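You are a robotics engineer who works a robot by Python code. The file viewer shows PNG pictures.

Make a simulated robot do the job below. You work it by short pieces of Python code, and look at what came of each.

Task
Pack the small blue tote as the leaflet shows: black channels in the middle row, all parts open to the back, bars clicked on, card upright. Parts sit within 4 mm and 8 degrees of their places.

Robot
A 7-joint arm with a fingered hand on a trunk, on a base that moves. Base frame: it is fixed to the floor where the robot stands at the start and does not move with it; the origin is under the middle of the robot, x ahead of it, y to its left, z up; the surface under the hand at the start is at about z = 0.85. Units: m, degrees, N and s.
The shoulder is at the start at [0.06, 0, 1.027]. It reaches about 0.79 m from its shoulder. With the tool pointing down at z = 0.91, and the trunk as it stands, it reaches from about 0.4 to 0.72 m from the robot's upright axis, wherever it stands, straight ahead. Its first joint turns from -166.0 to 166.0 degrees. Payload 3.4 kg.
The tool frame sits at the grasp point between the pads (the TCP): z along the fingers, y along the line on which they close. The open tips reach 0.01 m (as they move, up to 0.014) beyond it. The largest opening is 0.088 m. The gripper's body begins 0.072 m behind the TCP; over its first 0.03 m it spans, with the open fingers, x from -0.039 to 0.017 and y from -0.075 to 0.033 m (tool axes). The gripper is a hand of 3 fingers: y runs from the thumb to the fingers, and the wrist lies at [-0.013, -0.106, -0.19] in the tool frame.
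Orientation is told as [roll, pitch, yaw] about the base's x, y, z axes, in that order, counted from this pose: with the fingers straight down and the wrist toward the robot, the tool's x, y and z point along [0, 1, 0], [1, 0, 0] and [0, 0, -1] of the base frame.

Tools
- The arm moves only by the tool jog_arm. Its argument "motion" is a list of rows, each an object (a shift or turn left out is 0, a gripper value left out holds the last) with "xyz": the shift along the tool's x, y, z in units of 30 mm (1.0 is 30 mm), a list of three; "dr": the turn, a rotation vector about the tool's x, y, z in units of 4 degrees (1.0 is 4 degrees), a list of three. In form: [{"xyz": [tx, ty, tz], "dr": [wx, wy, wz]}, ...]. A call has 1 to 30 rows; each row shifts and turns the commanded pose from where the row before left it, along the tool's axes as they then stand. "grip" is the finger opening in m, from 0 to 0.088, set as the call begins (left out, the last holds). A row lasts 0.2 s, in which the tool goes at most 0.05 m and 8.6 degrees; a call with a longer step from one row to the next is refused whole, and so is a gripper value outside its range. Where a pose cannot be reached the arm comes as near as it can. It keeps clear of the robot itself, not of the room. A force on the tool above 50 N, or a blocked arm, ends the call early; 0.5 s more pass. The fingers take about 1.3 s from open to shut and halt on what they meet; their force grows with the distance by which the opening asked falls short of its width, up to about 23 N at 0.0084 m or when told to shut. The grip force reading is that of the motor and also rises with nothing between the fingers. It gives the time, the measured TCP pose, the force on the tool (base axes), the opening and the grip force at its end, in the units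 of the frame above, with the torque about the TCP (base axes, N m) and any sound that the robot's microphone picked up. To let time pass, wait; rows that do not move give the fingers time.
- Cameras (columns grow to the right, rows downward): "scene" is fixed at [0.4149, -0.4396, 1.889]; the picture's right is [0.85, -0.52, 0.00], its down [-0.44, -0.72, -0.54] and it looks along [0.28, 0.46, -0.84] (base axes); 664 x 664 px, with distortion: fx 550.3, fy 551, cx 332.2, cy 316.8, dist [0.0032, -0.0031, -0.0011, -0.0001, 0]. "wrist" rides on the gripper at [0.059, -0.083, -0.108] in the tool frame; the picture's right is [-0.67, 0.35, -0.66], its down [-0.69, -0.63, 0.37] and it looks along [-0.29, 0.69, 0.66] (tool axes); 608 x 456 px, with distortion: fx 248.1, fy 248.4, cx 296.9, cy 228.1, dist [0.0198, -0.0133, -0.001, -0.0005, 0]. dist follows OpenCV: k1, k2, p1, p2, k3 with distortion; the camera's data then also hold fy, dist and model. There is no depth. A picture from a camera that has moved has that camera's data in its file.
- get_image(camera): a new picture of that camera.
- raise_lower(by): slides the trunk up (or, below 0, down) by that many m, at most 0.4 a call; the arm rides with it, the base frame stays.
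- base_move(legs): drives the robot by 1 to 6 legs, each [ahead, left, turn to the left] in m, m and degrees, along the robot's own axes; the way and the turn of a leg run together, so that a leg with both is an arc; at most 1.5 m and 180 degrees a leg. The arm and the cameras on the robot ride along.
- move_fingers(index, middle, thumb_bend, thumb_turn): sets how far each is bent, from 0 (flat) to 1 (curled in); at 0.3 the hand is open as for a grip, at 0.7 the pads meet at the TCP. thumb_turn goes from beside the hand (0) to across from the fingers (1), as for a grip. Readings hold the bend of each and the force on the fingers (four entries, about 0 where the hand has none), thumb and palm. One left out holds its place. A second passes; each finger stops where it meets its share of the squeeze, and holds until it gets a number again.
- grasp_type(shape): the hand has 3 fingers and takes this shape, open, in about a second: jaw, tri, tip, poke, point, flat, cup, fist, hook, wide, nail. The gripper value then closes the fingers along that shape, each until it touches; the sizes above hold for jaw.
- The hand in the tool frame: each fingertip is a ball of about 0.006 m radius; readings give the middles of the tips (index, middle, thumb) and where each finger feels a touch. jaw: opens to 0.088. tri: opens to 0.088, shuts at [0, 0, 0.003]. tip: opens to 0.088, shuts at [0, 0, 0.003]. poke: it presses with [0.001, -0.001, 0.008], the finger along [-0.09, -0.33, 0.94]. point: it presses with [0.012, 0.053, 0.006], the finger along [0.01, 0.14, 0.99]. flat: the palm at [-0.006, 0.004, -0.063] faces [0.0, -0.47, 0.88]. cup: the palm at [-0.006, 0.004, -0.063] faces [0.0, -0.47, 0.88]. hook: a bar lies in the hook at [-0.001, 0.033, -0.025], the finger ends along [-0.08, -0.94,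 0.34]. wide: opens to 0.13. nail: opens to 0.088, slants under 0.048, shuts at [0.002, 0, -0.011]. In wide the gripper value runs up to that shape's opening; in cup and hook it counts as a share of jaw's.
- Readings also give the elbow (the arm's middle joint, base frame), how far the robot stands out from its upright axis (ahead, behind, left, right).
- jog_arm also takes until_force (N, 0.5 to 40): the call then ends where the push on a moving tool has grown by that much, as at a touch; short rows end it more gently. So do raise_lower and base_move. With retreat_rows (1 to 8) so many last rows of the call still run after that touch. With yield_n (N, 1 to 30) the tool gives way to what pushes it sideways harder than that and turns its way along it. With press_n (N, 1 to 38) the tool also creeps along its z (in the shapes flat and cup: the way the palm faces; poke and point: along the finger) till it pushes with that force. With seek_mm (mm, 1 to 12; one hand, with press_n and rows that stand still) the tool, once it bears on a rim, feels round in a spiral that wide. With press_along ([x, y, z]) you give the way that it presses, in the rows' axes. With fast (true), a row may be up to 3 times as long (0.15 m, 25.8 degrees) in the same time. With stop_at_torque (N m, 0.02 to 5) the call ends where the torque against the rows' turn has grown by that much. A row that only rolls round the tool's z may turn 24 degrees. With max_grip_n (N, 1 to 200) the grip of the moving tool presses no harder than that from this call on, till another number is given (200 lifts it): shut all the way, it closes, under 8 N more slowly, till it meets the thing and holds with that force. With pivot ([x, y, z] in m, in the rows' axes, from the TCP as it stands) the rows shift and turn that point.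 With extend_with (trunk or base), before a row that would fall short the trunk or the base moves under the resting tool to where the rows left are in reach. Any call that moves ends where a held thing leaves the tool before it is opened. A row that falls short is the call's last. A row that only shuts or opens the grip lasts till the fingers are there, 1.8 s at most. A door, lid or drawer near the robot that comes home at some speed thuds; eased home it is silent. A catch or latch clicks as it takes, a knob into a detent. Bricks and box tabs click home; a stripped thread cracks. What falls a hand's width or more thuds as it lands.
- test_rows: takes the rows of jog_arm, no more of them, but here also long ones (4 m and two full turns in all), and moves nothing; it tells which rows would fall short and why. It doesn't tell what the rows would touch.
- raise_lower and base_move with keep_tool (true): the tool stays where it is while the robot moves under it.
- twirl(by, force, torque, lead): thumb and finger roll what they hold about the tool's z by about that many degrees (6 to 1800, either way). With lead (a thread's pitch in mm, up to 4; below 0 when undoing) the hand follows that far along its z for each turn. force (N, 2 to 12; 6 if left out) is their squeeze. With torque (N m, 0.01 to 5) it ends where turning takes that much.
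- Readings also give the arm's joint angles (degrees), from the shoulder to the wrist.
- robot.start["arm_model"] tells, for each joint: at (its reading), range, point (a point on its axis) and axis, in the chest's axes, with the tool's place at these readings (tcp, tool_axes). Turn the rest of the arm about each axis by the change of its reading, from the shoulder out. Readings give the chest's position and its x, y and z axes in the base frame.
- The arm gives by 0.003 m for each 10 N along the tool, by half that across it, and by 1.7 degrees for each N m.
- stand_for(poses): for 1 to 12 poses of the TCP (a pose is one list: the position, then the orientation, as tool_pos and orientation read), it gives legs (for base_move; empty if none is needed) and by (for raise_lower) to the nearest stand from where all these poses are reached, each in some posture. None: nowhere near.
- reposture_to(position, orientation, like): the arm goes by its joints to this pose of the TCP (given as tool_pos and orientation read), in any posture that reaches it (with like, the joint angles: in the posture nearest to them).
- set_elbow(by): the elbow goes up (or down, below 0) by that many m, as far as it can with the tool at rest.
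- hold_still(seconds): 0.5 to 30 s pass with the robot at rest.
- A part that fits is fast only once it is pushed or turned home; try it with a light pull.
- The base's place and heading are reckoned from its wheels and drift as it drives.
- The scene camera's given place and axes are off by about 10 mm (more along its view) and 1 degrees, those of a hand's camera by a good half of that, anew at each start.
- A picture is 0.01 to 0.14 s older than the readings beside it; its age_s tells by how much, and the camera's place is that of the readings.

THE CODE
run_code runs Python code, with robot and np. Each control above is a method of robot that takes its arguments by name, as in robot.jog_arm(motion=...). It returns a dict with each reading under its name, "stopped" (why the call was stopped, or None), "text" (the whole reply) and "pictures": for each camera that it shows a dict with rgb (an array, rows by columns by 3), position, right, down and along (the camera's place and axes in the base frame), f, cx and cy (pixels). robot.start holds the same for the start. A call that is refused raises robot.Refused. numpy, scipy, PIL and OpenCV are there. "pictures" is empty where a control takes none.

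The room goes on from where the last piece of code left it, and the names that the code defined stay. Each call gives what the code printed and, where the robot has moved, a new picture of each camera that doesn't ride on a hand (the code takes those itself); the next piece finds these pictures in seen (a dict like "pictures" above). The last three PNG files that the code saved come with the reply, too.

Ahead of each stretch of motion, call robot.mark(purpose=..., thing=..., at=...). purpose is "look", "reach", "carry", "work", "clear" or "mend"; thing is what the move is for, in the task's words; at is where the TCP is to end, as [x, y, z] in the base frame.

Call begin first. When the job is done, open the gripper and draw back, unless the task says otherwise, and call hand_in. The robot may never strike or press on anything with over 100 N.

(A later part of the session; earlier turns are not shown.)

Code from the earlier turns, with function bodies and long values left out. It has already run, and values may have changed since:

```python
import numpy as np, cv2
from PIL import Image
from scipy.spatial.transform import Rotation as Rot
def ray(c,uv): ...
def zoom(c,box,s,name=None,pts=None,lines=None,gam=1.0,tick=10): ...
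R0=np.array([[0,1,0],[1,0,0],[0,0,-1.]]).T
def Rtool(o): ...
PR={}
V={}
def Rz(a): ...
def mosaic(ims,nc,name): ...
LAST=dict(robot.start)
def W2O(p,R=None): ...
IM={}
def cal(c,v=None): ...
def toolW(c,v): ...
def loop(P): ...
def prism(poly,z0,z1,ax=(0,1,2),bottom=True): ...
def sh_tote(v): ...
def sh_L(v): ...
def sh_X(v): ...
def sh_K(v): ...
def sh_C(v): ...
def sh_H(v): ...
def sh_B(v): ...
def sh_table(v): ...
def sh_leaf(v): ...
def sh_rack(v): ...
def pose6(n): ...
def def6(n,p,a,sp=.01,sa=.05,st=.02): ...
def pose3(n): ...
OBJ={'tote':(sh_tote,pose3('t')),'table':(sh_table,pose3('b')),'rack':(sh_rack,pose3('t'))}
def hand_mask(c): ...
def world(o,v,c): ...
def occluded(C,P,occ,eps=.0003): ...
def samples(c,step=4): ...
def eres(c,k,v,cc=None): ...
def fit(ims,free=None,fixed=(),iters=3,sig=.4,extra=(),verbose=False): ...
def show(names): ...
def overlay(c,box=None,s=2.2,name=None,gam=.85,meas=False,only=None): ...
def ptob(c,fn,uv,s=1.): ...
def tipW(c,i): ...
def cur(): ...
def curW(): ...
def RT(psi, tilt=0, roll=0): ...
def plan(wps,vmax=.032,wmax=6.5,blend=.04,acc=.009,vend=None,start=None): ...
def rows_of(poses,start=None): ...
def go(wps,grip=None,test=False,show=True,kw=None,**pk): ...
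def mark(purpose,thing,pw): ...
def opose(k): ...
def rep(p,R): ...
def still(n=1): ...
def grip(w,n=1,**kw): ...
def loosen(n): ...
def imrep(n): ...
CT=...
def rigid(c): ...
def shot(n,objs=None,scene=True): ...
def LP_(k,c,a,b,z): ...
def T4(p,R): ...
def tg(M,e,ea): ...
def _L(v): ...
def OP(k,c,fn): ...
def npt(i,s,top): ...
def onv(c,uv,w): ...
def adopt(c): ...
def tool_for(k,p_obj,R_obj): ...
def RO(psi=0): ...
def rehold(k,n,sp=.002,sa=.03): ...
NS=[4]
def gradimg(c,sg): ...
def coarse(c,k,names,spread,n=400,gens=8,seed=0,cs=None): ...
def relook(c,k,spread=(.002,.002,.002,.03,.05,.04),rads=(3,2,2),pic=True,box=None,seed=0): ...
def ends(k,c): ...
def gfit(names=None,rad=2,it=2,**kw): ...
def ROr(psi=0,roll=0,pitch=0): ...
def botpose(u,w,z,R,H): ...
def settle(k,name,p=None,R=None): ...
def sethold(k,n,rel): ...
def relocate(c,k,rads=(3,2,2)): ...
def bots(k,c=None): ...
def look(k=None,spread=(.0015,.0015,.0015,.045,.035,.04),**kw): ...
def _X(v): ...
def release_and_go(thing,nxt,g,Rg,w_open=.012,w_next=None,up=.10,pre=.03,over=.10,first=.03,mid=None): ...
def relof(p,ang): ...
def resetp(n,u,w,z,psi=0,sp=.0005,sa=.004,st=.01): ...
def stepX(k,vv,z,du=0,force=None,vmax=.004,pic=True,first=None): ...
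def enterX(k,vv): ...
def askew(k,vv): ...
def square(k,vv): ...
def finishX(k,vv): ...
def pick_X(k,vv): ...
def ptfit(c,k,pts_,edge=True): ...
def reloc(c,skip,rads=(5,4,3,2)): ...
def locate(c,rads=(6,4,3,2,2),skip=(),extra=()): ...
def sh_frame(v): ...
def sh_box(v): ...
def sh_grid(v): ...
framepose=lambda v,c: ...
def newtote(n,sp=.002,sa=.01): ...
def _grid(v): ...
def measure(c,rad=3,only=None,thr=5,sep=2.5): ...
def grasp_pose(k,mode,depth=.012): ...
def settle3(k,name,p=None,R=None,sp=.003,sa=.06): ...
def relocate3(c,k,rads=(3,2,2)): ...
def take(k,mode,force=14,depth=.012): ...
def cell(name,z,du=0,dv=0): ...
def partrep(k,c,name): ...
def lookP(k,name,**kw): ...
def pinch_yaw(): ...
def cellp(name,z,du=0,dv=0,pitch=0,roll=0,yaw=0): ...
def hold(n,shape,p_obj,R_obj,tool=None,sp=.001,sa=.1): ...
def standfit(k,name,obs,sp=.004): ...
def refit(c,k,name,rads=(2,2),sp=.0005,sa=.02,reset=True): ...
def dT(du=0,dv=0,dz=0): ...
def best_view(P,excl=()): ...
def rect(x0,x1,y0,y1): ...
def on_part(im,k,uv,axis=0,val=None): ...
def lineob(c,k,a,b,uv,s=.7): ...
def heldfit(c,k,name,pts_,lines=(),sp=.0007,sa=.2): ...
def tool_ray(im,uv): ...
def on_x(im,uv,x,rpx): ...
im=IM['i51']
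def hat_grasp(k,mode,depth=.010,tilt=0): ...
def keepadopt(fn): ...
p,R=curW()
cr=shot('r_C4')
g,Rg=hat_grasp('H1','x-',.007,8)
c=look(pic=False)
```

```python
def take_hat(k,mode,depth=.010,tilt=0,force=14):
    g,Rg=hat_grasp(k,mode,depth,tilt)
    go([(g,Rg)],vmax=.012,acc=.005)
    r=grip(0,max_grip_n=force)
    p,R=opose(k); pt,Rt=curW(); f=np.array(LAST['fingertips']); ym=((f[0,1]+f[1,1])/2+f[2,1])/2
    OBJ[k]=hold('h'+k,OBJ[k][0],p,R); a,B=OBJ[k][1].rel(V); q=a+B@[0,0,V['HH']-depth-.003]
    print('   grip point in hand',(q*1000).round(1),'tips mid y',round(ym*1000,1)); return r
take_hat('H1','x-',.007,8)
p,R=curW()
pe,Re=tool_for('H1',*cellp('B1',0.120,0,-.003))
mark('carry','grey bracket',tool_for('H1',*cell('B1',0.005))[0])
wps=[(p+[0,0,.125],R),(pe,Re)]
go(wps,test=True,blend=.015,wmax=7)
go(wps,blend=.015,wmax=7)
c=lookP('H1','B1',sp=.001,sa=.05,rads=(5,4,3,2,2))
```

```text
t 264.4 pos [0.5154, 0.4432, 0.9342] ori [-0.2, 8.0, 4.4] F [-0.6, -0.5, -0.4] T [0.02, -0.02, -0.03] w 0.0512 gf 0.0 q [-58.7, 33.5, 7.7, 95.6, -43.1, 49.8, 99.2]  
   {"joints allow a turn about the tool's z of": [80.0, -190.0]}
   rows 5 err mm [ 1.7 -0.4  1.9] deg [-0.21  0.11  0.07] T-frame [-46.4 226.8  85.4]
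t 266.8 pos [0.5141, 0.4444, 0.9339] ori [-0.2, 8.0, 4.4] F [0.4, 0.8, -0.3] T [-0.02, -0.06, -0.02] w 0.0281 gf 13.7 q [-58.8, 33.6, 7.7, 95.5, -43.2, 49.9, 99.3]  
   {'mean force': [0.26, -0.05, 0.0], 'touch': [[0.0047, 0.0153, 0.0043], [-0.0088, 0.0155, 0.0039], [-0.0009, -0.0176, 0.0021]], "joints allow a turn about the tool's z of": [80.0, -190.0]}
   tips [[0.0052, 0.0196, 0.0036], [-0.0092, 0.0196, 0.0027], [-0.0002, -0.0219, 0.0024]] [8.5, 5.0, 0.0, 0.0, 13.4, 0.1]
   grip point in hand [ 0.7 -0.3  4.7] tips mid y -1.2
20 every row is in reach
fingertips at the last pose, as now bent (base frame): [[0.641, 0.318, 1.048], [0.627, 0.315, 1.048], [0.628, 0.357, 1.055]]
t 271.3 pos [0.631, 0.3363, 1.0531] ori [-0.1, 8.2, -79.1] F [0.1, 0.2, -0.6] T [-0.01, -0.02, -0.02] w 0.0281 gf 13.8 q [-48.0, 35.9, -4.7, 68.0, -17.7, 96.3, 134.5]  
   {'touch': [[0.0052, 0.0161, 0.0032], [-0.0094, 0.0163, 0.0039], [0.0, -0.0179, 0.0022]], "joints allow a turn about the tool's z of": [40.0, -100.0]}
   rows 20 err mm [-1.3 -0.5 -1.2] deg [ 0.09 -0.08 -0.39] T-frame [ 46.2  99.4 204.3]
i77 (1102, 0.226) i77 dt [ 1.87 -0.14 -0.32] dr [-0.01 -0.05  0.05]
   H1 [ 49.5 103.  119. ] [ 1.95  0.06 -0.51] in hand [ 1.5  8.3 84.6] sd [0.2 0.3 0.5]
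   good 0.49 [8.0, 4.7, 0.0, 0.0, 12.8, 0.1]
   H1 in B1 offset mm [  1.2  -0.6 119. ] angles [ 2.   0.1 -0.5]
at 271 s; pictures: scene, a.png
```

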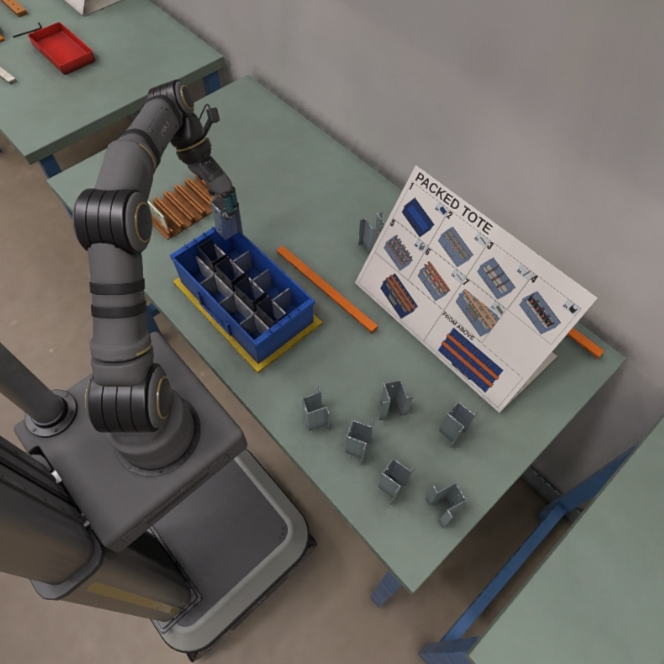

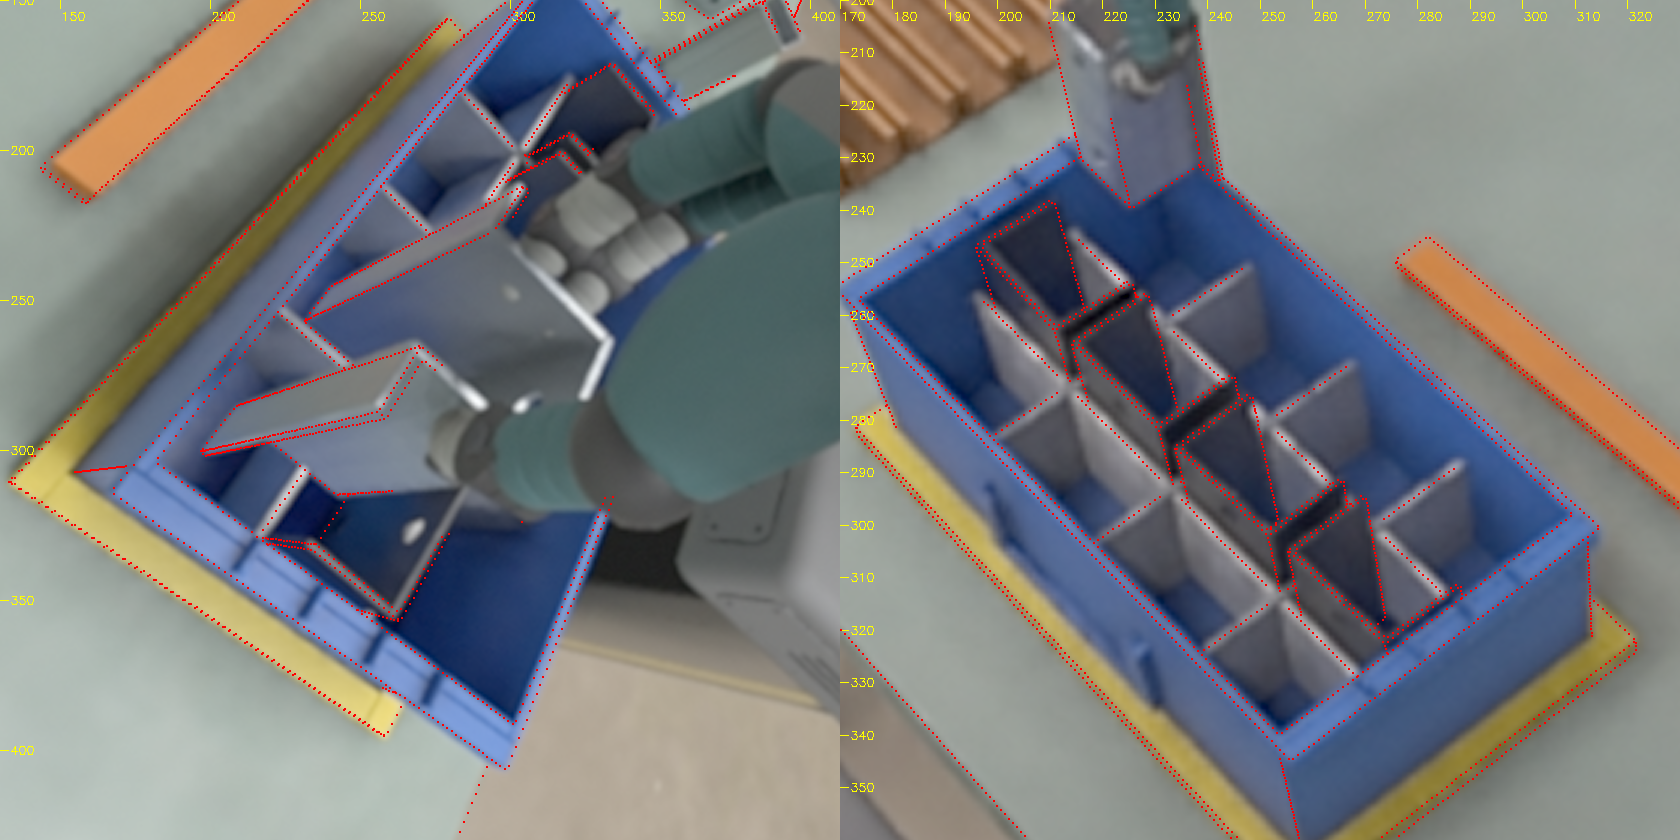

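```python
go([tool_for('H1',*cellp('B1',0.108,-.0015,-.002)),tool_for('H1',*cellp('B1',0.071,-.001,-.0015))],vmax=.01,wmax=2,blend=.005,acc=.005)
c=lookP('H1','B1',sp=.0004,sa=.015,rads=(2,1.5,1.5))
```

```text
t 273.0 pos [0.6322, 0.3373, 1.0049] ori [0.0, 6.6, -78.4] F [-0.4, 0.5, -2.0] T [-0.01, 0.0, 0.03] w 0.0281 gf 13.5 q [-48.9, 39.5, -4.8, 71.7, -18.3, 90.7, 136.9]  
   {'touch': [[0.0049, 0.0156, 0.0043], [-0.0092, 0.0155, 0.0038], [0.0, -0.0181, 0.0023]], "joints allow a turn about the tool's z of": [50.0, -100.0]}
   rows 7 err mm [ 1.8 -0.5  0. ] deg [0.27 0.04 0.07] T-frame [ 47.5 100.2 156.1]
i78 (1117, 0.226) i78 dt [-0.06  0.38  0.07] dr [-0.08  0.1  -0.  ]
   H1 [ 48.7 101.7  71.2] [ 0.22 -0.28 -0.32] in hand [ 2.1  8.2 84.4] sd [0.1 0.2 0.3]
   good 0.46 [8.1, 4.8, 0.0, 0.0, 12.9, 0.0]
   H1 in B1 offset mm [ 0.4 -1.9 71.2] angles [ 0.2 -0.3 -0.3]
at 273 s; pictures: scene, a.png
```

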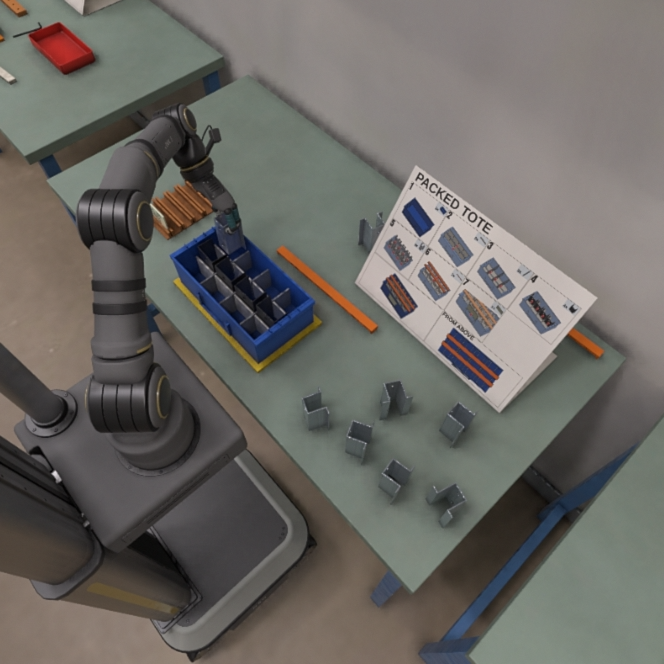

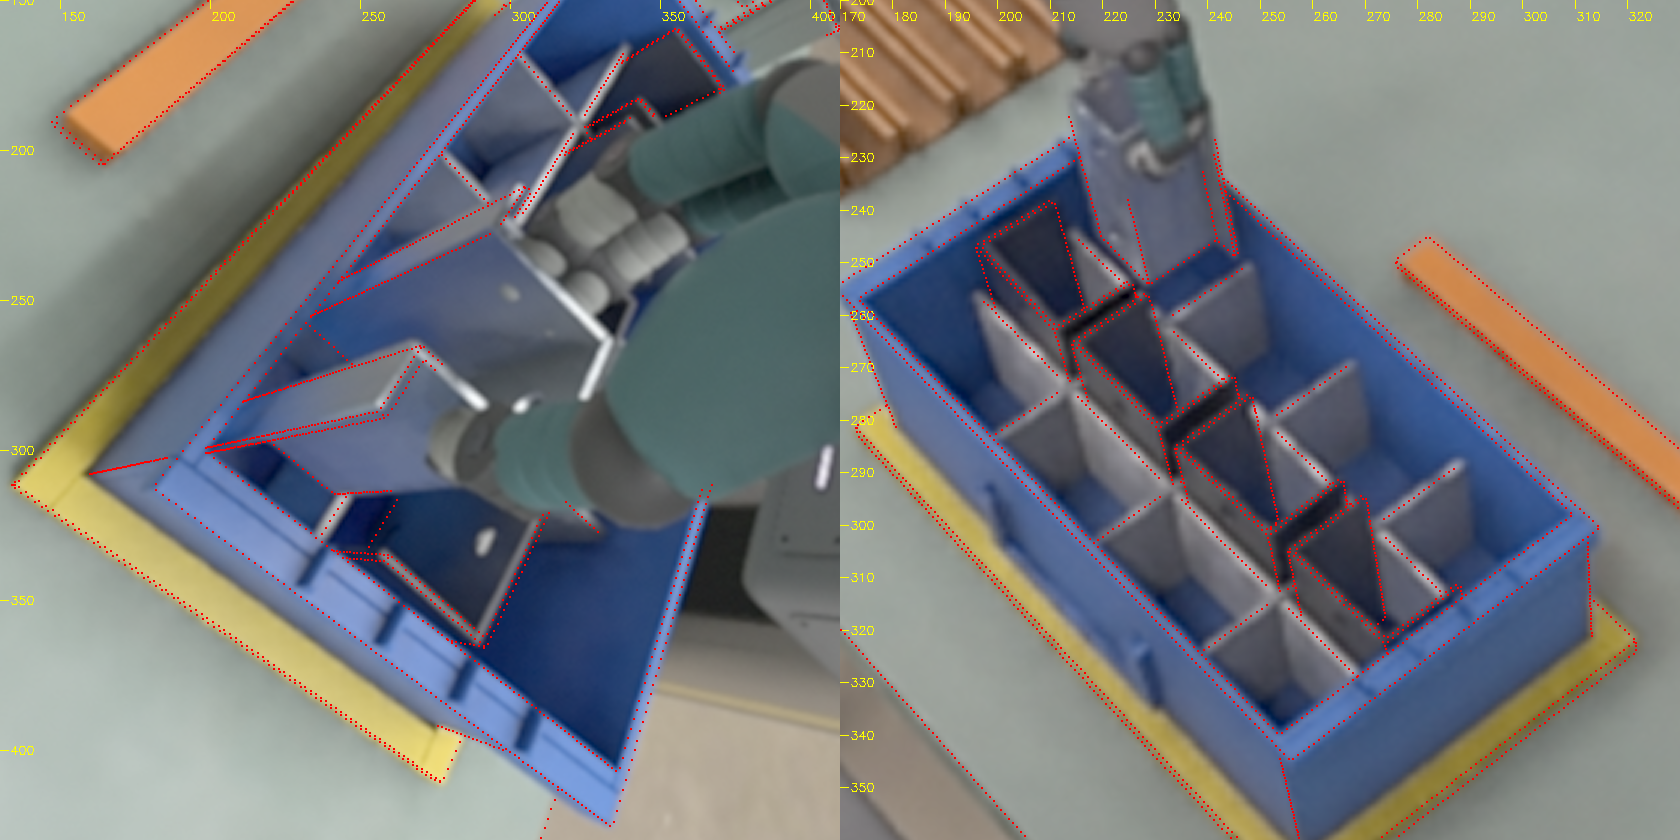

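```python
p,R=curW()
go([(p+dT(0,.0014,-.003),R),(p+dT(0,.0014,-.02),R),(p+dT(0,.0008,-.069),R)],vmax=.0046,blend=.002,kw=dict(until_force=3))
c=lookP('H1','B1',sp=.0004,sa=.008,rads=(1.5,1.5))
```

```text
t 277.0 pos [0.6275, 0.3387, 0.9385] ori [-0.1, 6.6, -78.4] F [0.3, 0.3, -0.6] T [0.02, -0.03, 0.0] w 0.0281 gf 14.0 q [-49.3, 45.1, -4.8, 75.2, -17.9, 82.2, 140.1] STOP stopped in row 16: the force on the tool changed by as much as was asked; the commanded pose now lies on the row's line, as far along as the tool got
   {'touch': [[0.0048, 0.015, 0.0026], [-0.0085, 0.0148, 0.0026], [-0.0011, -0.0193, 0.0019]], "joints allow a turn about the tool's z of": [60.0, -100.0], 'stopped in row 16': "the force on the tool changed by as much as was asked; the commanded pose now lies on the row's line, as far along as the tool got"}
   rows 16 err mm [-3.9  0.8  2.7] deg [ 0.07 -0.05 -0.02] T-frame [ 43.2 102.5  89.7]
i79 (853, 0.549) i79 dt [-0.31  0.31 -0.43] dr [ 0.01 -0.03  0.29]
   H1 [ 44.7 104.4   5.3] [ 0.29 -0.5  -0.02] in hand [ 2.3  8.4 84.2] sd [0.2 0.3 0.3]
   good 0.33 [8.5, 4.2, 0.1, 0.0, 13.2, 0.0]
   H1 in B1 offset mm [-3.6  0.8  5.3] angles [ 0.3 -0.5 -0. ]
at 277 s; pictures: scene, a.png
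```

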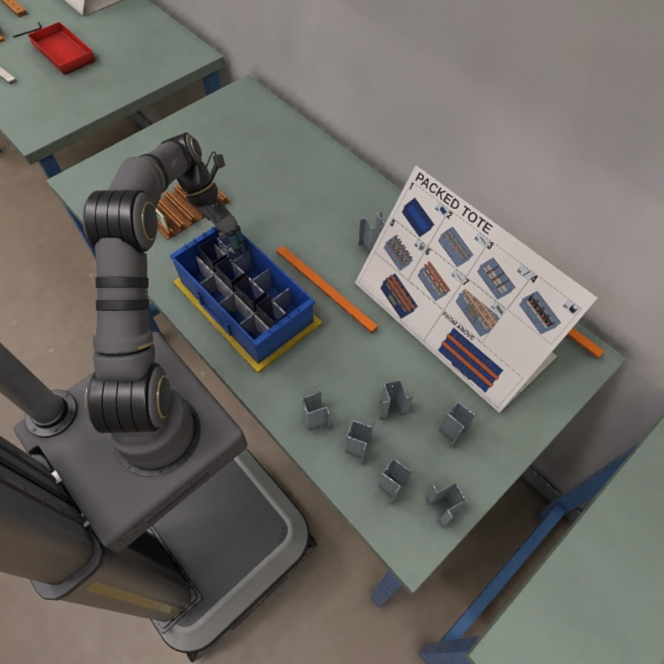

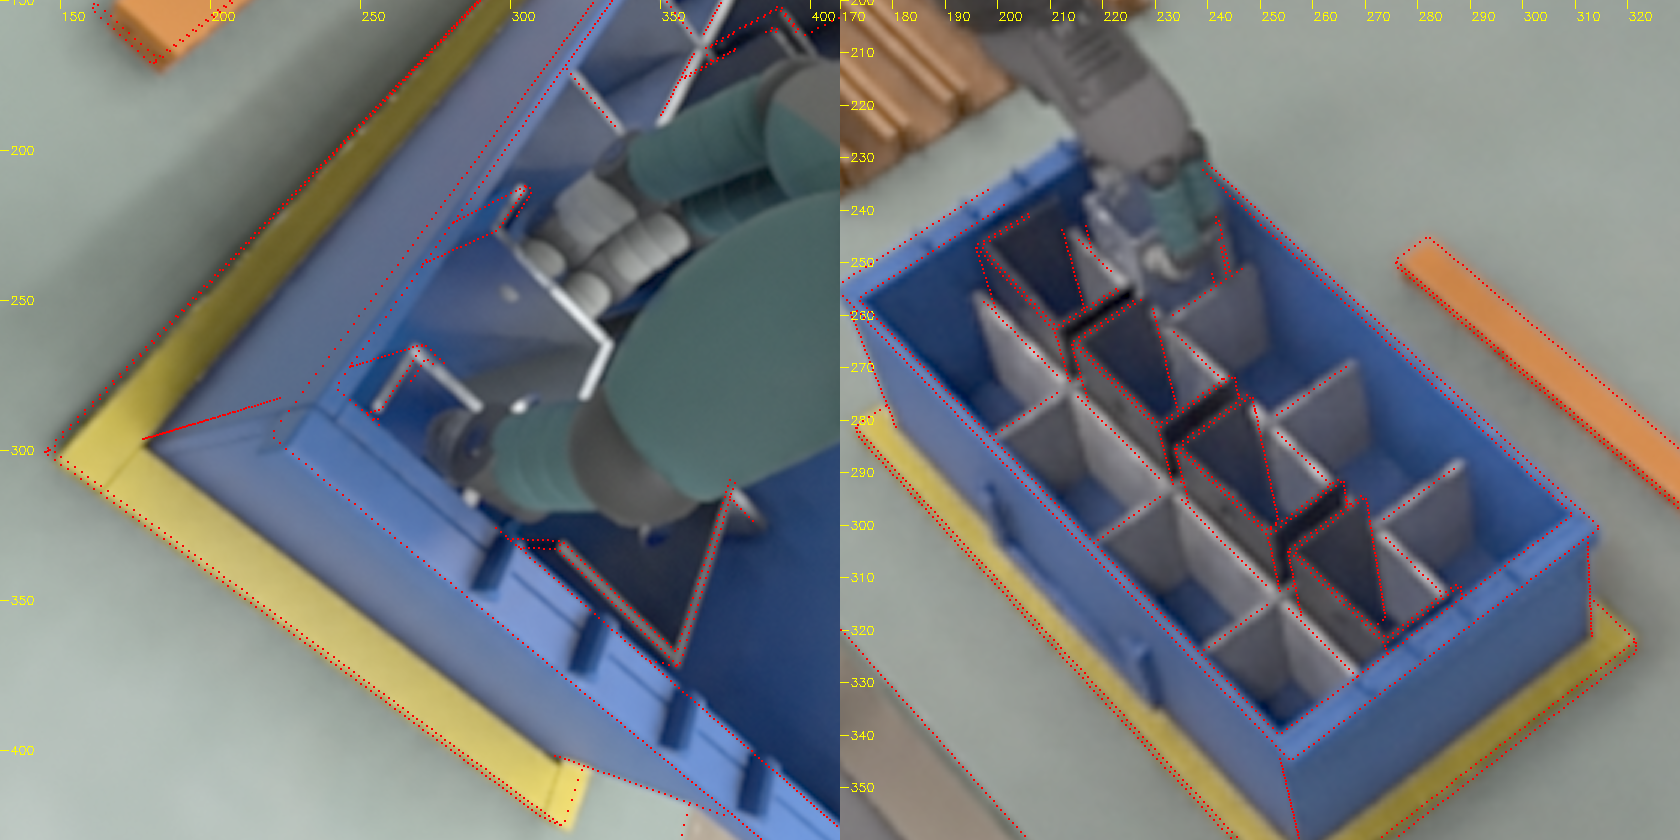

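```python
mosaic([zoom(cal(c),(200,180,380,400),4.5,gam=.7),overlay(c,(200,180,380,400),4.5,gam=.7)],2,'a.png')
print({k:round(V[k],4) for k in ('Wo','Lo','Ht','tw','lip') if k in V})
```

```text
{'Wo': np.float64(0.0759), 'Lo': np.float64(0.1405), 'tw': np.float64(0.0036), 'lip': np.float64(0.0079)}
at 277 s; pictures: a.png
```

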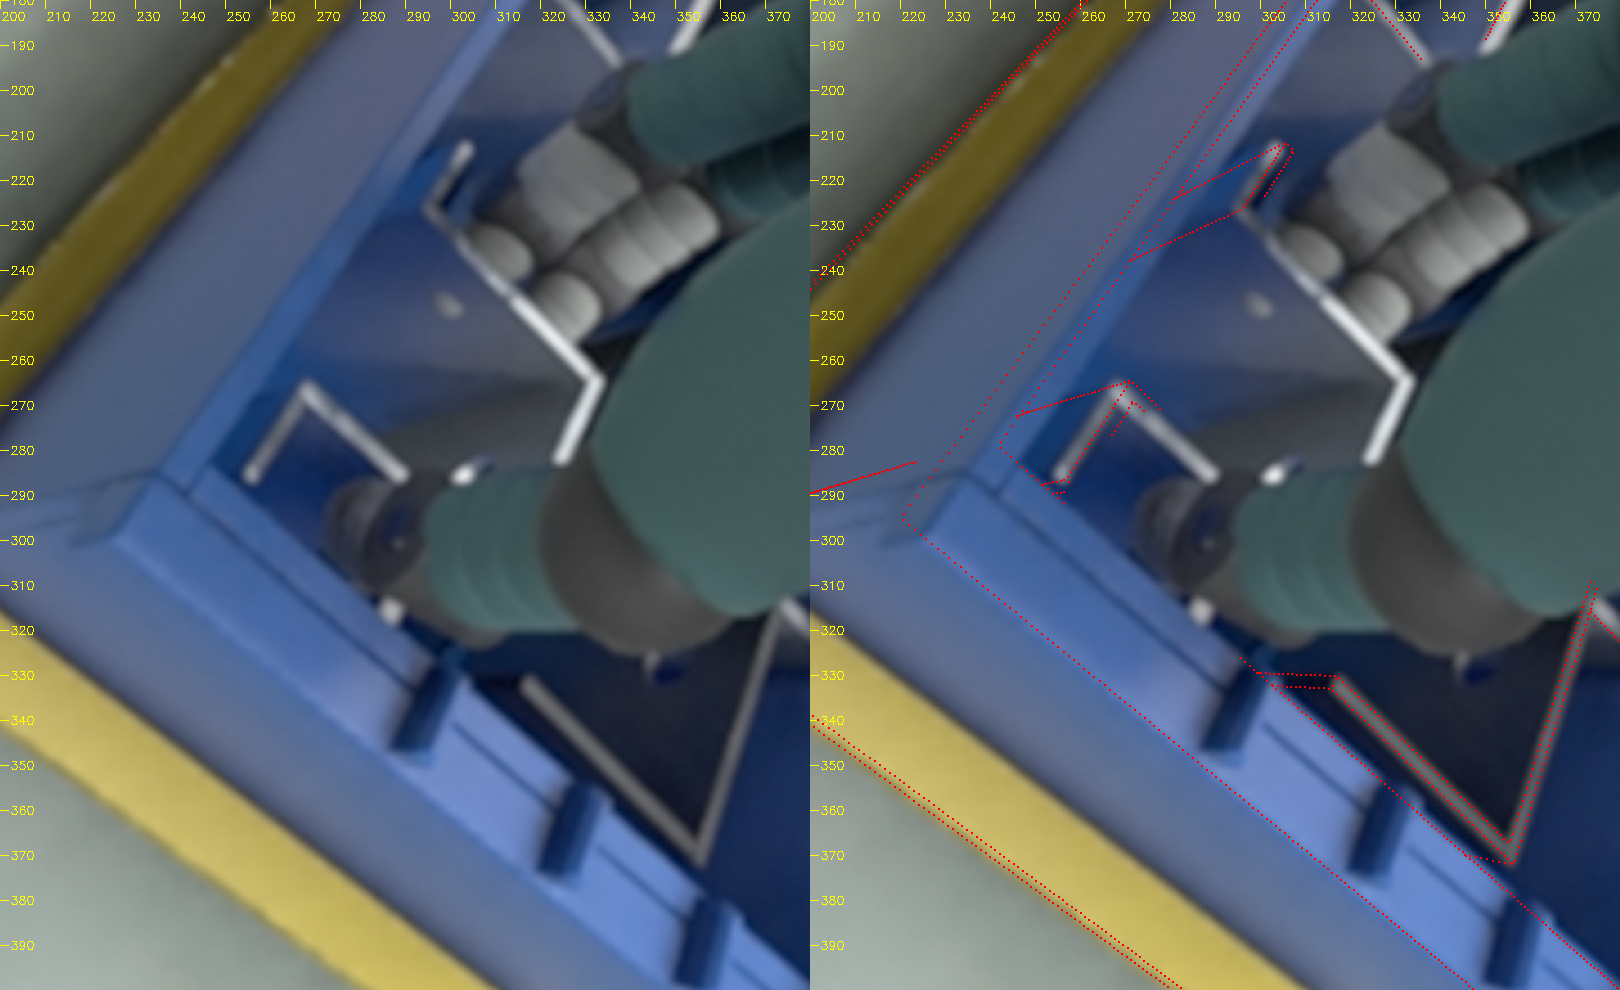

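```python
def recam(c,init=None,rads=(3,2,2),sp=.002,sa=.2,skip=()):
    n=c['nm']
    for i,a in enumerate('xyz'):
        if init is not None: V[n+'.'+a]=init[i]
        PR[n+'.'+a]=(V[n+'.'+a] if init is not None else 0,sp)
    for a in 'abc': 
        PR[n+'.'+a]=(0,np.radians(sa))
        if init is not None: V[n+'.'+a]=0.
    for rad in rads:
        measure(c,rad)
        for k in skip: c['M'].pop(k,None)
        o=fit([c],free=lambda m:m.startswith(n+'.'))
    print(o,end=' '); imrep(n)
for n in ('i77','i78','i79'):
    im=IM[n]; R=Rtool(im['rd']['orientation']); print(n,im['raw'][2],(im['raw'][0]-R@CT).round(4),im['rd']['joint angles'])
recam(IM['i78'],skip=('H1',))
recam(c,init=dT(.0033,0,0),skip=('H1',)); adopt(c); partrep('H1',c,'B1')
overlay(c,(130,130,450,450),3.3,name='a.png',gam=.7)
```

```text
i77 [0.631, 0.3363, 1.0531] [0.6312 0.3366 1.0532] [-48.0, 35.9, -4.7, 68.0, -17.7, 96.3, 134.5]
i78 [0.6322, 0.3373, 1.0049] [0.631  0.3362 1.0046] [-48.9, 39.5, -4.8, 71.7, -18.3, 90.7, 136.9]
i79 [0.6275, 0.3387, 0.9385] [0.6267 0.3389 0.9398] [-49.3, 45.1, -4.8, 75.2, -17.9, 82.2, 140.1]
(962, 0.205) i78 dt [ 0.05  0.43 -0.  ] dr [-0.11  0.17 -0.  ]
(993, 0.255) i79 dt [ 2.13  0.5  -0.75] dr [-0.03  0.04  0.04]
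   H1 in B1 offset mm [-1.3  0.4  5. ] angles [ 0.3 -0.4 -0.3]
at 277 s; pictures: a.png
```

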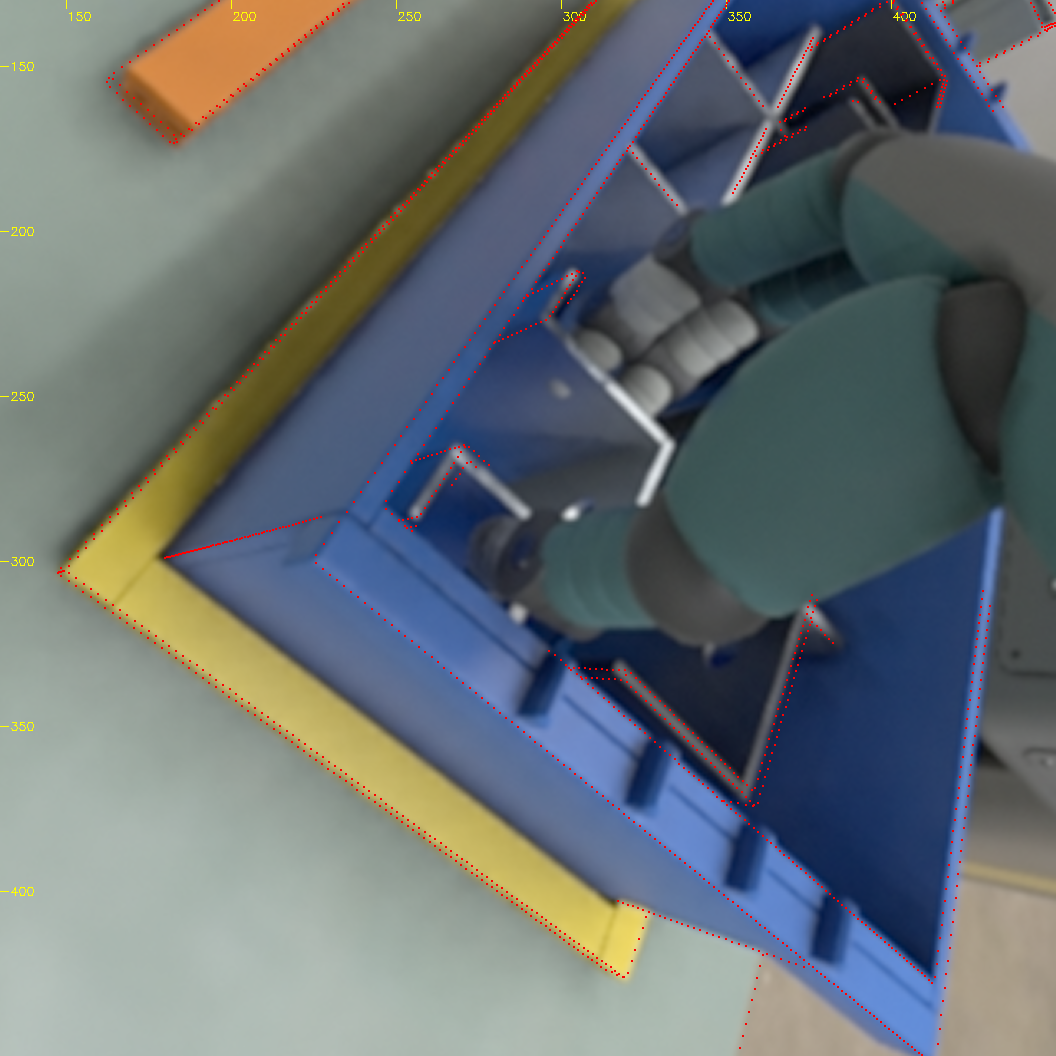

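```python
settle3('H1','H1f',*cell('B1',0.005,-.0007,.0004))
p,R=curW()
mark('clear','grey bracket',p+[0,0,.03])
r=grip(.035); print(r.get('touch'))
```

```text
t 278.4 pos [0.6275, 0.3383, 0.9388] ori [-0.1, 6.6, -78.3] F [-0.3, -1.7, 0.4] T [0.05, -0.03, 0.01] w 0.034 gf 0.2 q [-49.3, 45.1, -4.8, 75.2, -17.9, 82.3, 140.1]  
   {'mean force': [-0.11, -0.24, 0.2], 'touch': [None, None, [0.0005, -0.0341, -0.0055]], "joints allow a turn about the tool's z of": [60.0, -100.0]}
   tips [[0.0049, 0.022, 0.003], [-0.0085, 0.0219, 0.0029], [0.0006, -0.0255, 0.0032]] [0.0, 0.0, 0.1, 0.0, 1.6, 0.0]
[None, None, [0.0005, -0.0341, -0.0055]]
at 278 s; pictures: scene
```

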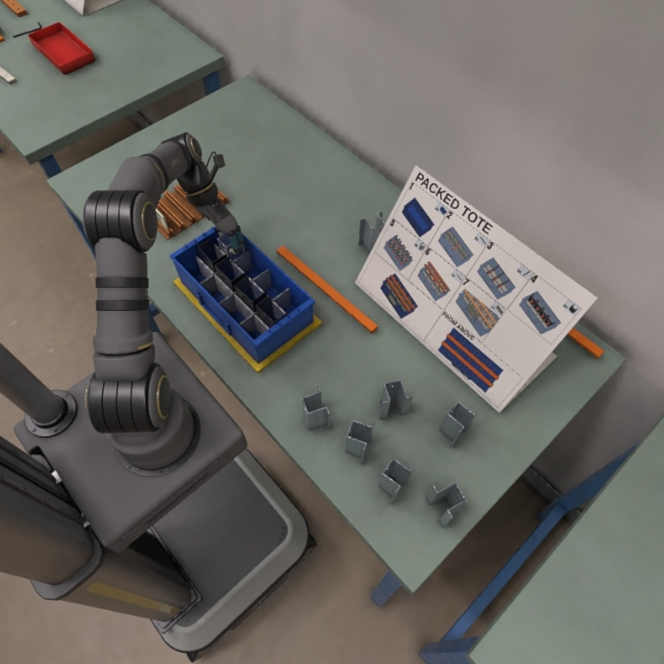

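```python
EXPECT=[None]
_go0=go
def go(wps,**kw):
    tgt=W2O(np.array(wps[-1][0],float),wps[-1][1]) ; r=_go0(wps,**kw)
    if r is not None:
        e=np.array(tgt[0])-np.array(LAST['tool_pos'])
        if r['stopped']: e[2]=0
        EXPECT[0]=np.array(LAST['tool_pos'])+np.clip(e,-.004,.004)
    return r
def camfit(c,skip=(),sp=.0015,sa=.2):
    n=c['nm']; names=[n+'.'+a for a in 'xyzabc']; e=np.zeros(3) if EXPECT[0] is None else np.clip(EXPECT[0]-np.array(c['rd']['tool_pos']),-.004,.004)
    best=None
    for init in [np.zeros(3),e]+[e/2+np.array(d)*.0022 for d in ((1,0,0),(-1,0,0),(0,1,0),(0,-1,0))]:
        for i,m in enumerate(names): V[m]=init[i] if i<3 else 0.; PR[m]=(e[i]*.3,sp) if i<3 else (0,np.radians(sa))
        for rad in (2.5,2):
            measure(c,rad)
            for k in skip: c['M'].pop(k,None)
            fit([c],free=lambda m:m in names,iters=2)
        sc=sum(np.sum(np.abs(eres(c,k,V))<.5) for k in c['M'] if k in c['objs'])
        if best is None or sc>best[0]: best=(sc,[V[m] for m in names])
    for m,x in zip(names,best[1]): V[m]=x
    return best[0]
def look3(k=None,name=None,rads=(2,1.5,1.5),sp=.0004,sa=.015,box=(130,150,410,430)):
    n='i%d'%NS[0]; NS[0]+=1
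    while n in IM: n='i%d'%NS[0]; NS[0]+=1
    if k: rehold(k,'h'+n+'_',sp,sa)
    c=shot(n); s=IM[n+'_s']; sc=camfit(c,skip=(k,))
    if k:
        for rad in rads:
            measure(c,rad,only=[k]); s['M']={}; measure(s,min(rad,2),only=[k]); fit([c,s],free=lambda m:m.startswith('h'+n+'_'))
    measure(c,1.5); o=fit([c]+([s] if k else []),free=lambda m:m.startswith(n+'.') or m.startswith('h'+n+'_'))
    adopt(c); EXPECT[0]=None; print(n,sc,o,end=' '); imrep(n)
    if k:
        nres=len(c['M'].get(k,[[]])[0]); c['good']=np.mean(np.abs(eres(c,k,V))<.6)*nres/max(len(samples(c).get(k,[[]])[0]),1) if nres else 0
        print('   good %.2f'%c['good'],LAST['finger forces'],'turn in hand',np.degrees([V['h'+n+'_'+a] for a in 'pqa']).round(1))
        if name: c['d'],c['e']=partrep(k,c,name)
        mosaic([overlay(c,box,3,gam=.6),overlay(s,(170,200,330,360),5.25,gam=.6)],2,'a.png')
    return c
def onward(k,name,nxt,mode,depth,tilt,lift=(0,0),mid=(),w=.052,hi=.06):
    p,R=curW()
    go([(p+dT(lift[0],lift[1],.012),R),(p+dT(lift[0],lift[1],.03),R)],vmax=.012,acc=.005,vend=.012,blend=.004,show=False)
    cr=shot('r_'+k); camfit(cr,skip=(k,)); adopt(cr)
    g,Rg=hat_grasp(nxt,mode,depth,tilt)
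    mark('reach','grey bracket',g)
    go([(p+[0,0,hi],R)]+list(mid)+[(g+[0,0,hi+.005],Rg),(g+[0,0,.03],Rg)],blend=.03,grip=w,wmax=7)
    c=look3(); relocate3(c,nxt)
    for rad in (3,2,2): measure(cr,rad); fit([cr],free=lambda m:m.startswith((k+'f',cr['nm']+'.')))
    partrep(k,cr,name)
    mosaic([overlay(c,(130,150,410,430),3,gam=.6),overlay(cr,(130,150,410,430),3,gam=.6)],2,'a.png'); return c,cr
c,cr=onward('H1','B1','H3','x-',.007,10,lift=(0,-.001))
```

```text
t 284.0 pos [0.5964, -0.0881, 0.9629] ori [0.0, 10.0, -102.1] F [0.3, -0.1, -0.6] T [0.0, -0.02, -0.02] w 0.0508 gf 0.1 q [-18.5, -1.2, -33.2, 136.8, -34.7, 53.8, 121.3]  
   {"joints allow a turn about the tool's z of": [150.0, -20.0]}
   rows 19 err mm [ 0.8 -1.2  0.2] deg [ 0.   -0.    0.13] T-frame [ -70.4 -310.1  114.1]
i80 511 (773, 0.332) i80 dt [ 1.33 -0.45  0.23] dr [-0.05  0.16  0.22]
(802, 0.31) H3 [ -69.4 -308.4   -0. ] [ -0.02  -0.02 -22.71] tool [ -70.1 -310.7  114.4] [-170.04    0.04  -23.14]
   H1 in B1 offset mm [-0.6  0.8  5. ] angles [-0. -0. -0.]
at 284 s; pictures: scene, a.png
```

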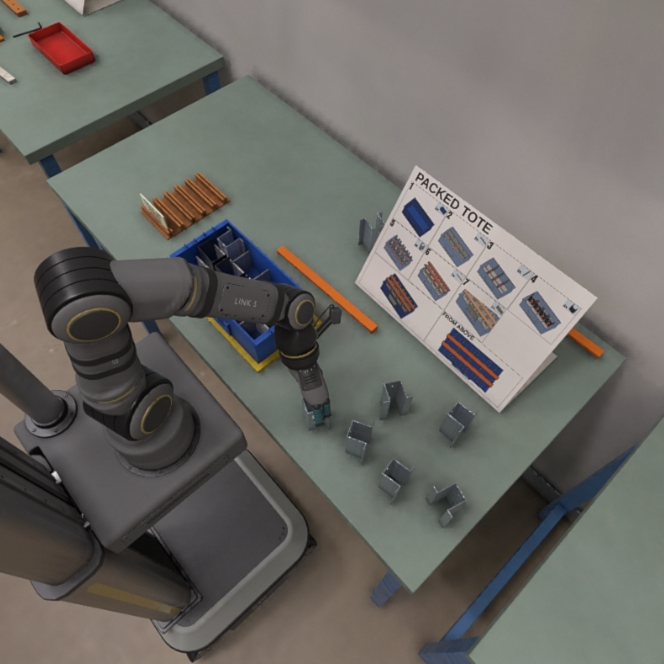

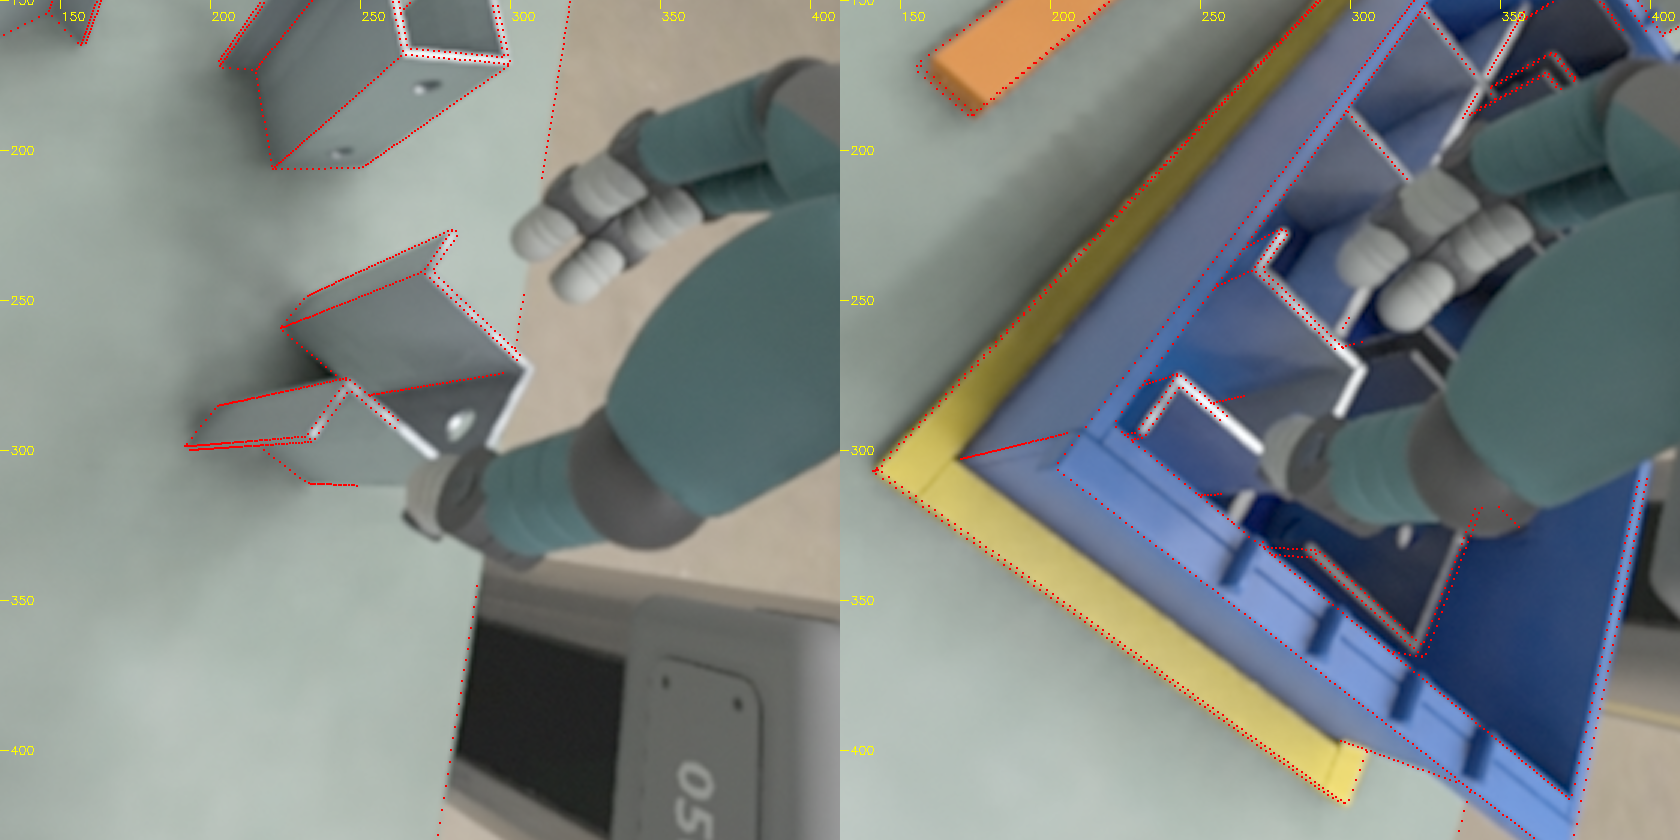

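```python
def fetch(k,name,mode,depth,tilt,du,dv,mid=(),roll=0,z=.114):
    take_hat(k,mode,depth,tilt)
    p,R=curW()
    pe,Re=tool_for(k,*cellp(name,z,du,dv,roll=roll))
    mark('carry','grey bracket',tool_for(k,*cell(name,0.005))[0])
    d=pe-p; d[2]=0; d/=np.linalg.norm(d)
    wps=[(p+[0,0,.13],R)]+list(mid)+[(pe+[0,0,.016]-d*.025,Re),(pe,Re)]
    go(wps,blend=.02,wmax=7)
    return look3(k,name,rads=(5,4,3,2,2),sp=.001,sa=.04)
c=fetch('H3','F1','x-',.007,10,.002,-.003,roll=-2)
```

```text
t 285.4 pos [0.5936, -0.0872, 0.9347] ori [-0.1, 9.9, -101.8] F [-0.4, -0.6, 0.8] T [-0.03, 0.0, 0.04] w 0.0508 gf 0.1 q [-18.2, 4.2, -33.0, 138.6, -34.4, 47.2, 123.3]  
   {"joints allow a turn about the tool's z of": [150.0, -20.0]}
   rows 5 err mm [-1.9 -0.8  2. ] deg [-0.05  0.14 -0.3 ] T-frame [ -73.  -308.7   85.9]
t 287.1 pos [0.5937, -0.0871, 0.9346] ori [-0.1, 9.9, -101.8] F [-1.2, 0.4, 0.7] T [-0.04, -0.02, -0.02] w 0.0308 gf 13.6 q [-18.3, 4.3, -33.0, 138.6, -34.4, 47.2, 123.4]  
   {'mean force': [-0.07, 0.0, -0.08], 'touch': [[0.0057, 0.0165, 0.0039], [-0.0087, 0.0176, 0.0032], [-0.0006, -0.018, 0.0014]], "joints allow a turn about the tool's z of": [150.0, -20.0]}
   tips [[0.0043, 0.0196, 0.0027], [-0.0087, 0.0196, 0.0024], [0.0, -0.0215, 0.0018]] [8.4, 4.4, 0.0, 0.1, 12.9, 0.1]
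   grip point in hand [ 3.2 -0.7  5. ] tips mid y -0.9
t 291.7 pos [0.5378, 0.3205, 1.0471] ori [0.0, 7.9, -79.1] F [-0.4, 0.0, -0.8] T [0.02, 0.0, 0.01] w 0.0292 gf 14.2 q [-51.9, 22.1, 3.3, 89.9, -17.4, 92.4, 148.0]  
   {'touch': [[0.0051, 0.0176, 0.0041], [-0.0091, 0.0162, 0.003], [-0.0008, -0.0179, 0.0016]], "joints allow a turn about the tool's z of": [70.0, -120.0]}
   rows 21 err mm [ 1.3  0.3 -1.5] deg [-0.   -0.12 -0.03] T-frame [-48.3 102.1 198.3]
i81 884 (1406, 0.2) i81 dt [0.53 0.75 0.9 ] dr [-0.14  0.05  0.06]
   good 0.71 [8.2, 4.2, 0.0, 0.1, 12.5, 0.0] turn in hand [ 2.3 -1.5  0.2]
   H3 in F1 offset mm [  0.8   0.5 113.7] angles [0.2 1.4 0. ]
at 292 s; pictures: scene, a.png
```

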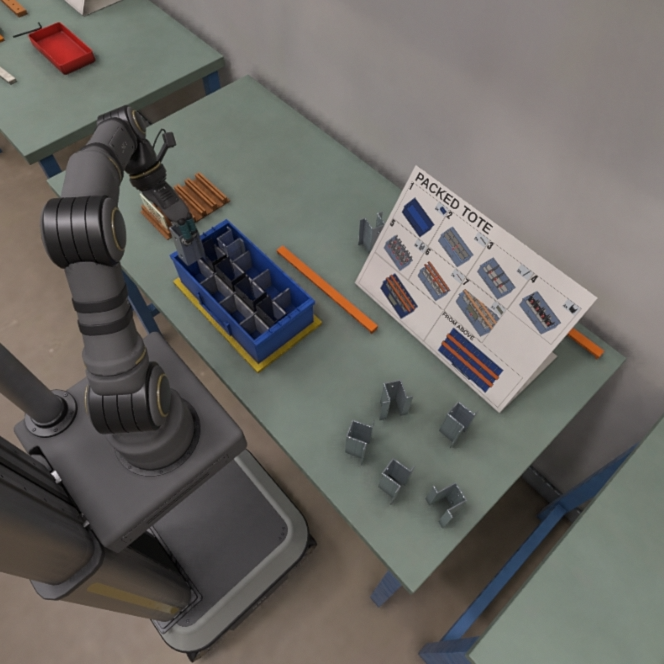

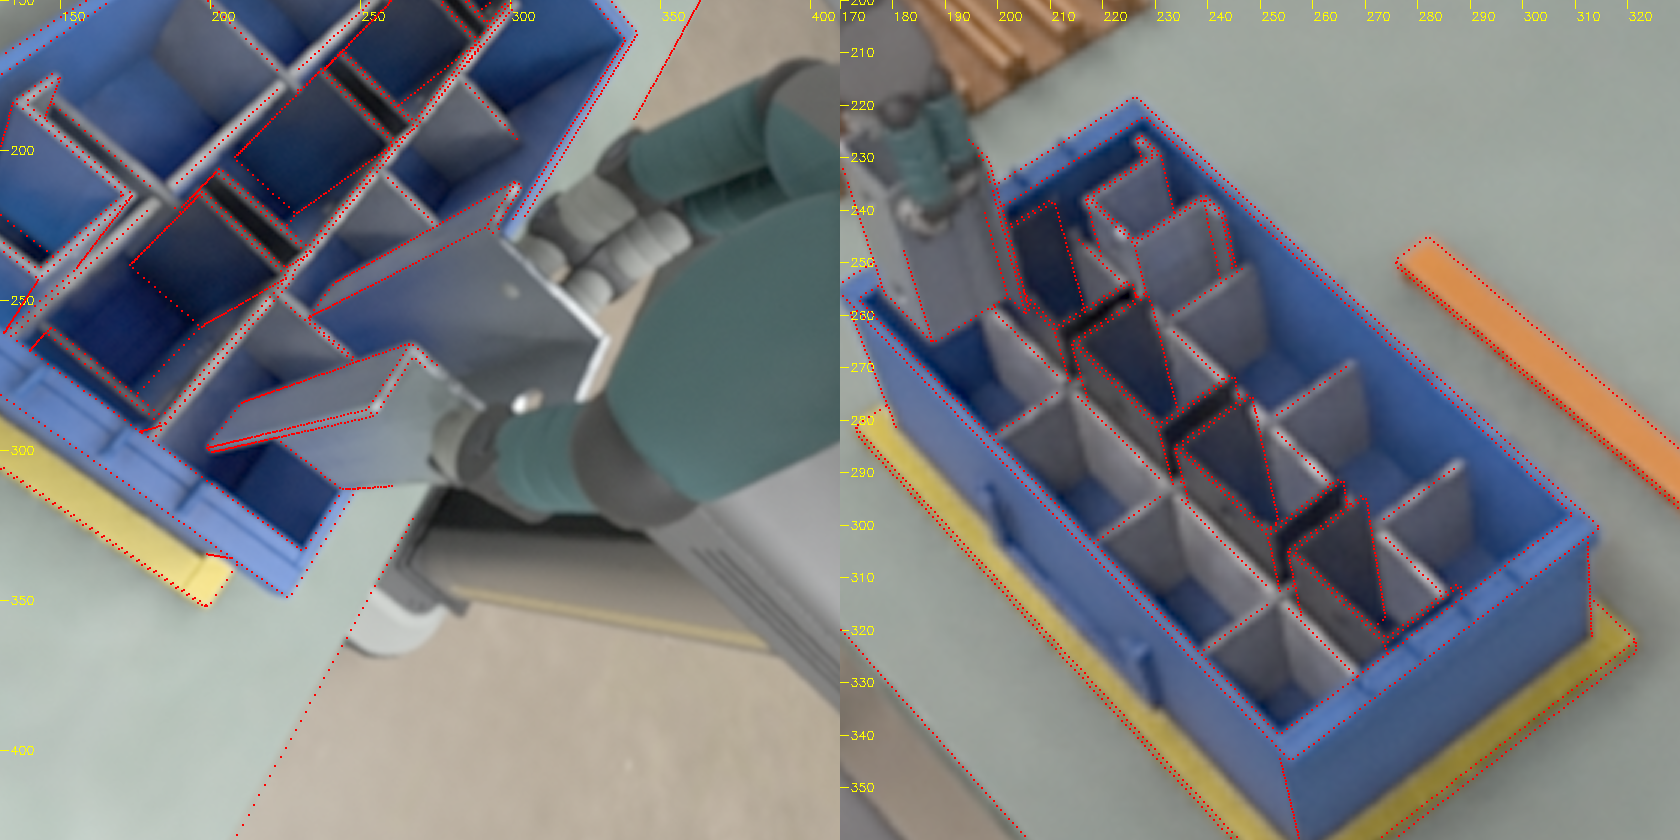

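```python
def lower1(k,name,du,dv,du0=None,dv0=None):
    du0=du if du0 is None else du0; dv0=dv if dv0 is None else dv0
    go([tool_for(k,*cellp(name,0.106,du0,dv0)),tool_for(k,*cellp(name,0.071,du,dv))],vmax=.01,wmax=2,blend=.004,acc=.005)
    return look3(k,name)
def lower2(k,name,c,du,dv,du1=None,dv1=None,gain=.75):
    du1=du if du1 is None else du1; dv1=dv if dv1 is None else dv1
    p,R=curW(); d=c['d']/1000; f=lambda a,b,z:(p+dT(gain*(a-d[0]),gain*(b-d[1]),z-d[2]),R)
    go([f(du,dv,.0675),f(du,dv,.05),f(du1,dv1,.002)],vmax=.0046,blend=.002,kw=dict(until_force=3))
    return look3(k,name,rads=(1.5,1.5),sa=.008)
c=lower1('H3','F1',-.0007,-.001,.0003,-.001)
```

```text
t 293.5 pos [0.5324, 0.3202, 1.0027] ori [1.8, 7.8, -78.7] F [0.4, 0.5, -1.2] T [0.0, -0.06, 0.0] w 0.0292 gf 13.9 q [-53.0, 24.6, 3.3, 95.2, -18.5, 84.7, 152.2]  
   {'touch': [[0.0051, 0.0162, 0.0037], [-0.009, 0.0166, 0.0033], [-0.0002, -0.0178, 0.0015]], "joints allow a turn about the tool's z of": [80.0, -120.0]}
   rows 7 err mm [-1.8  0.8 -2.7] deg [ 0.29 -0.38  0.16] T-frame [-53.7 102.8 153.9]
i82 919 (1454, 0.227) i82 dt [1.96 0.4  0.67] dr [-0.11  0.3  -0.04]
   good 0.75 [8.1, 4.3, 0.1, 0.0, 12.5, 0.0] turn in hand [ 0.1 -0.2 -0. ]
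   H3 in F1 offset mm [-0.6  1.1 68.8] angles [0.3 0.1 0.1]
at 293 s; pictures: scene, a.png
```

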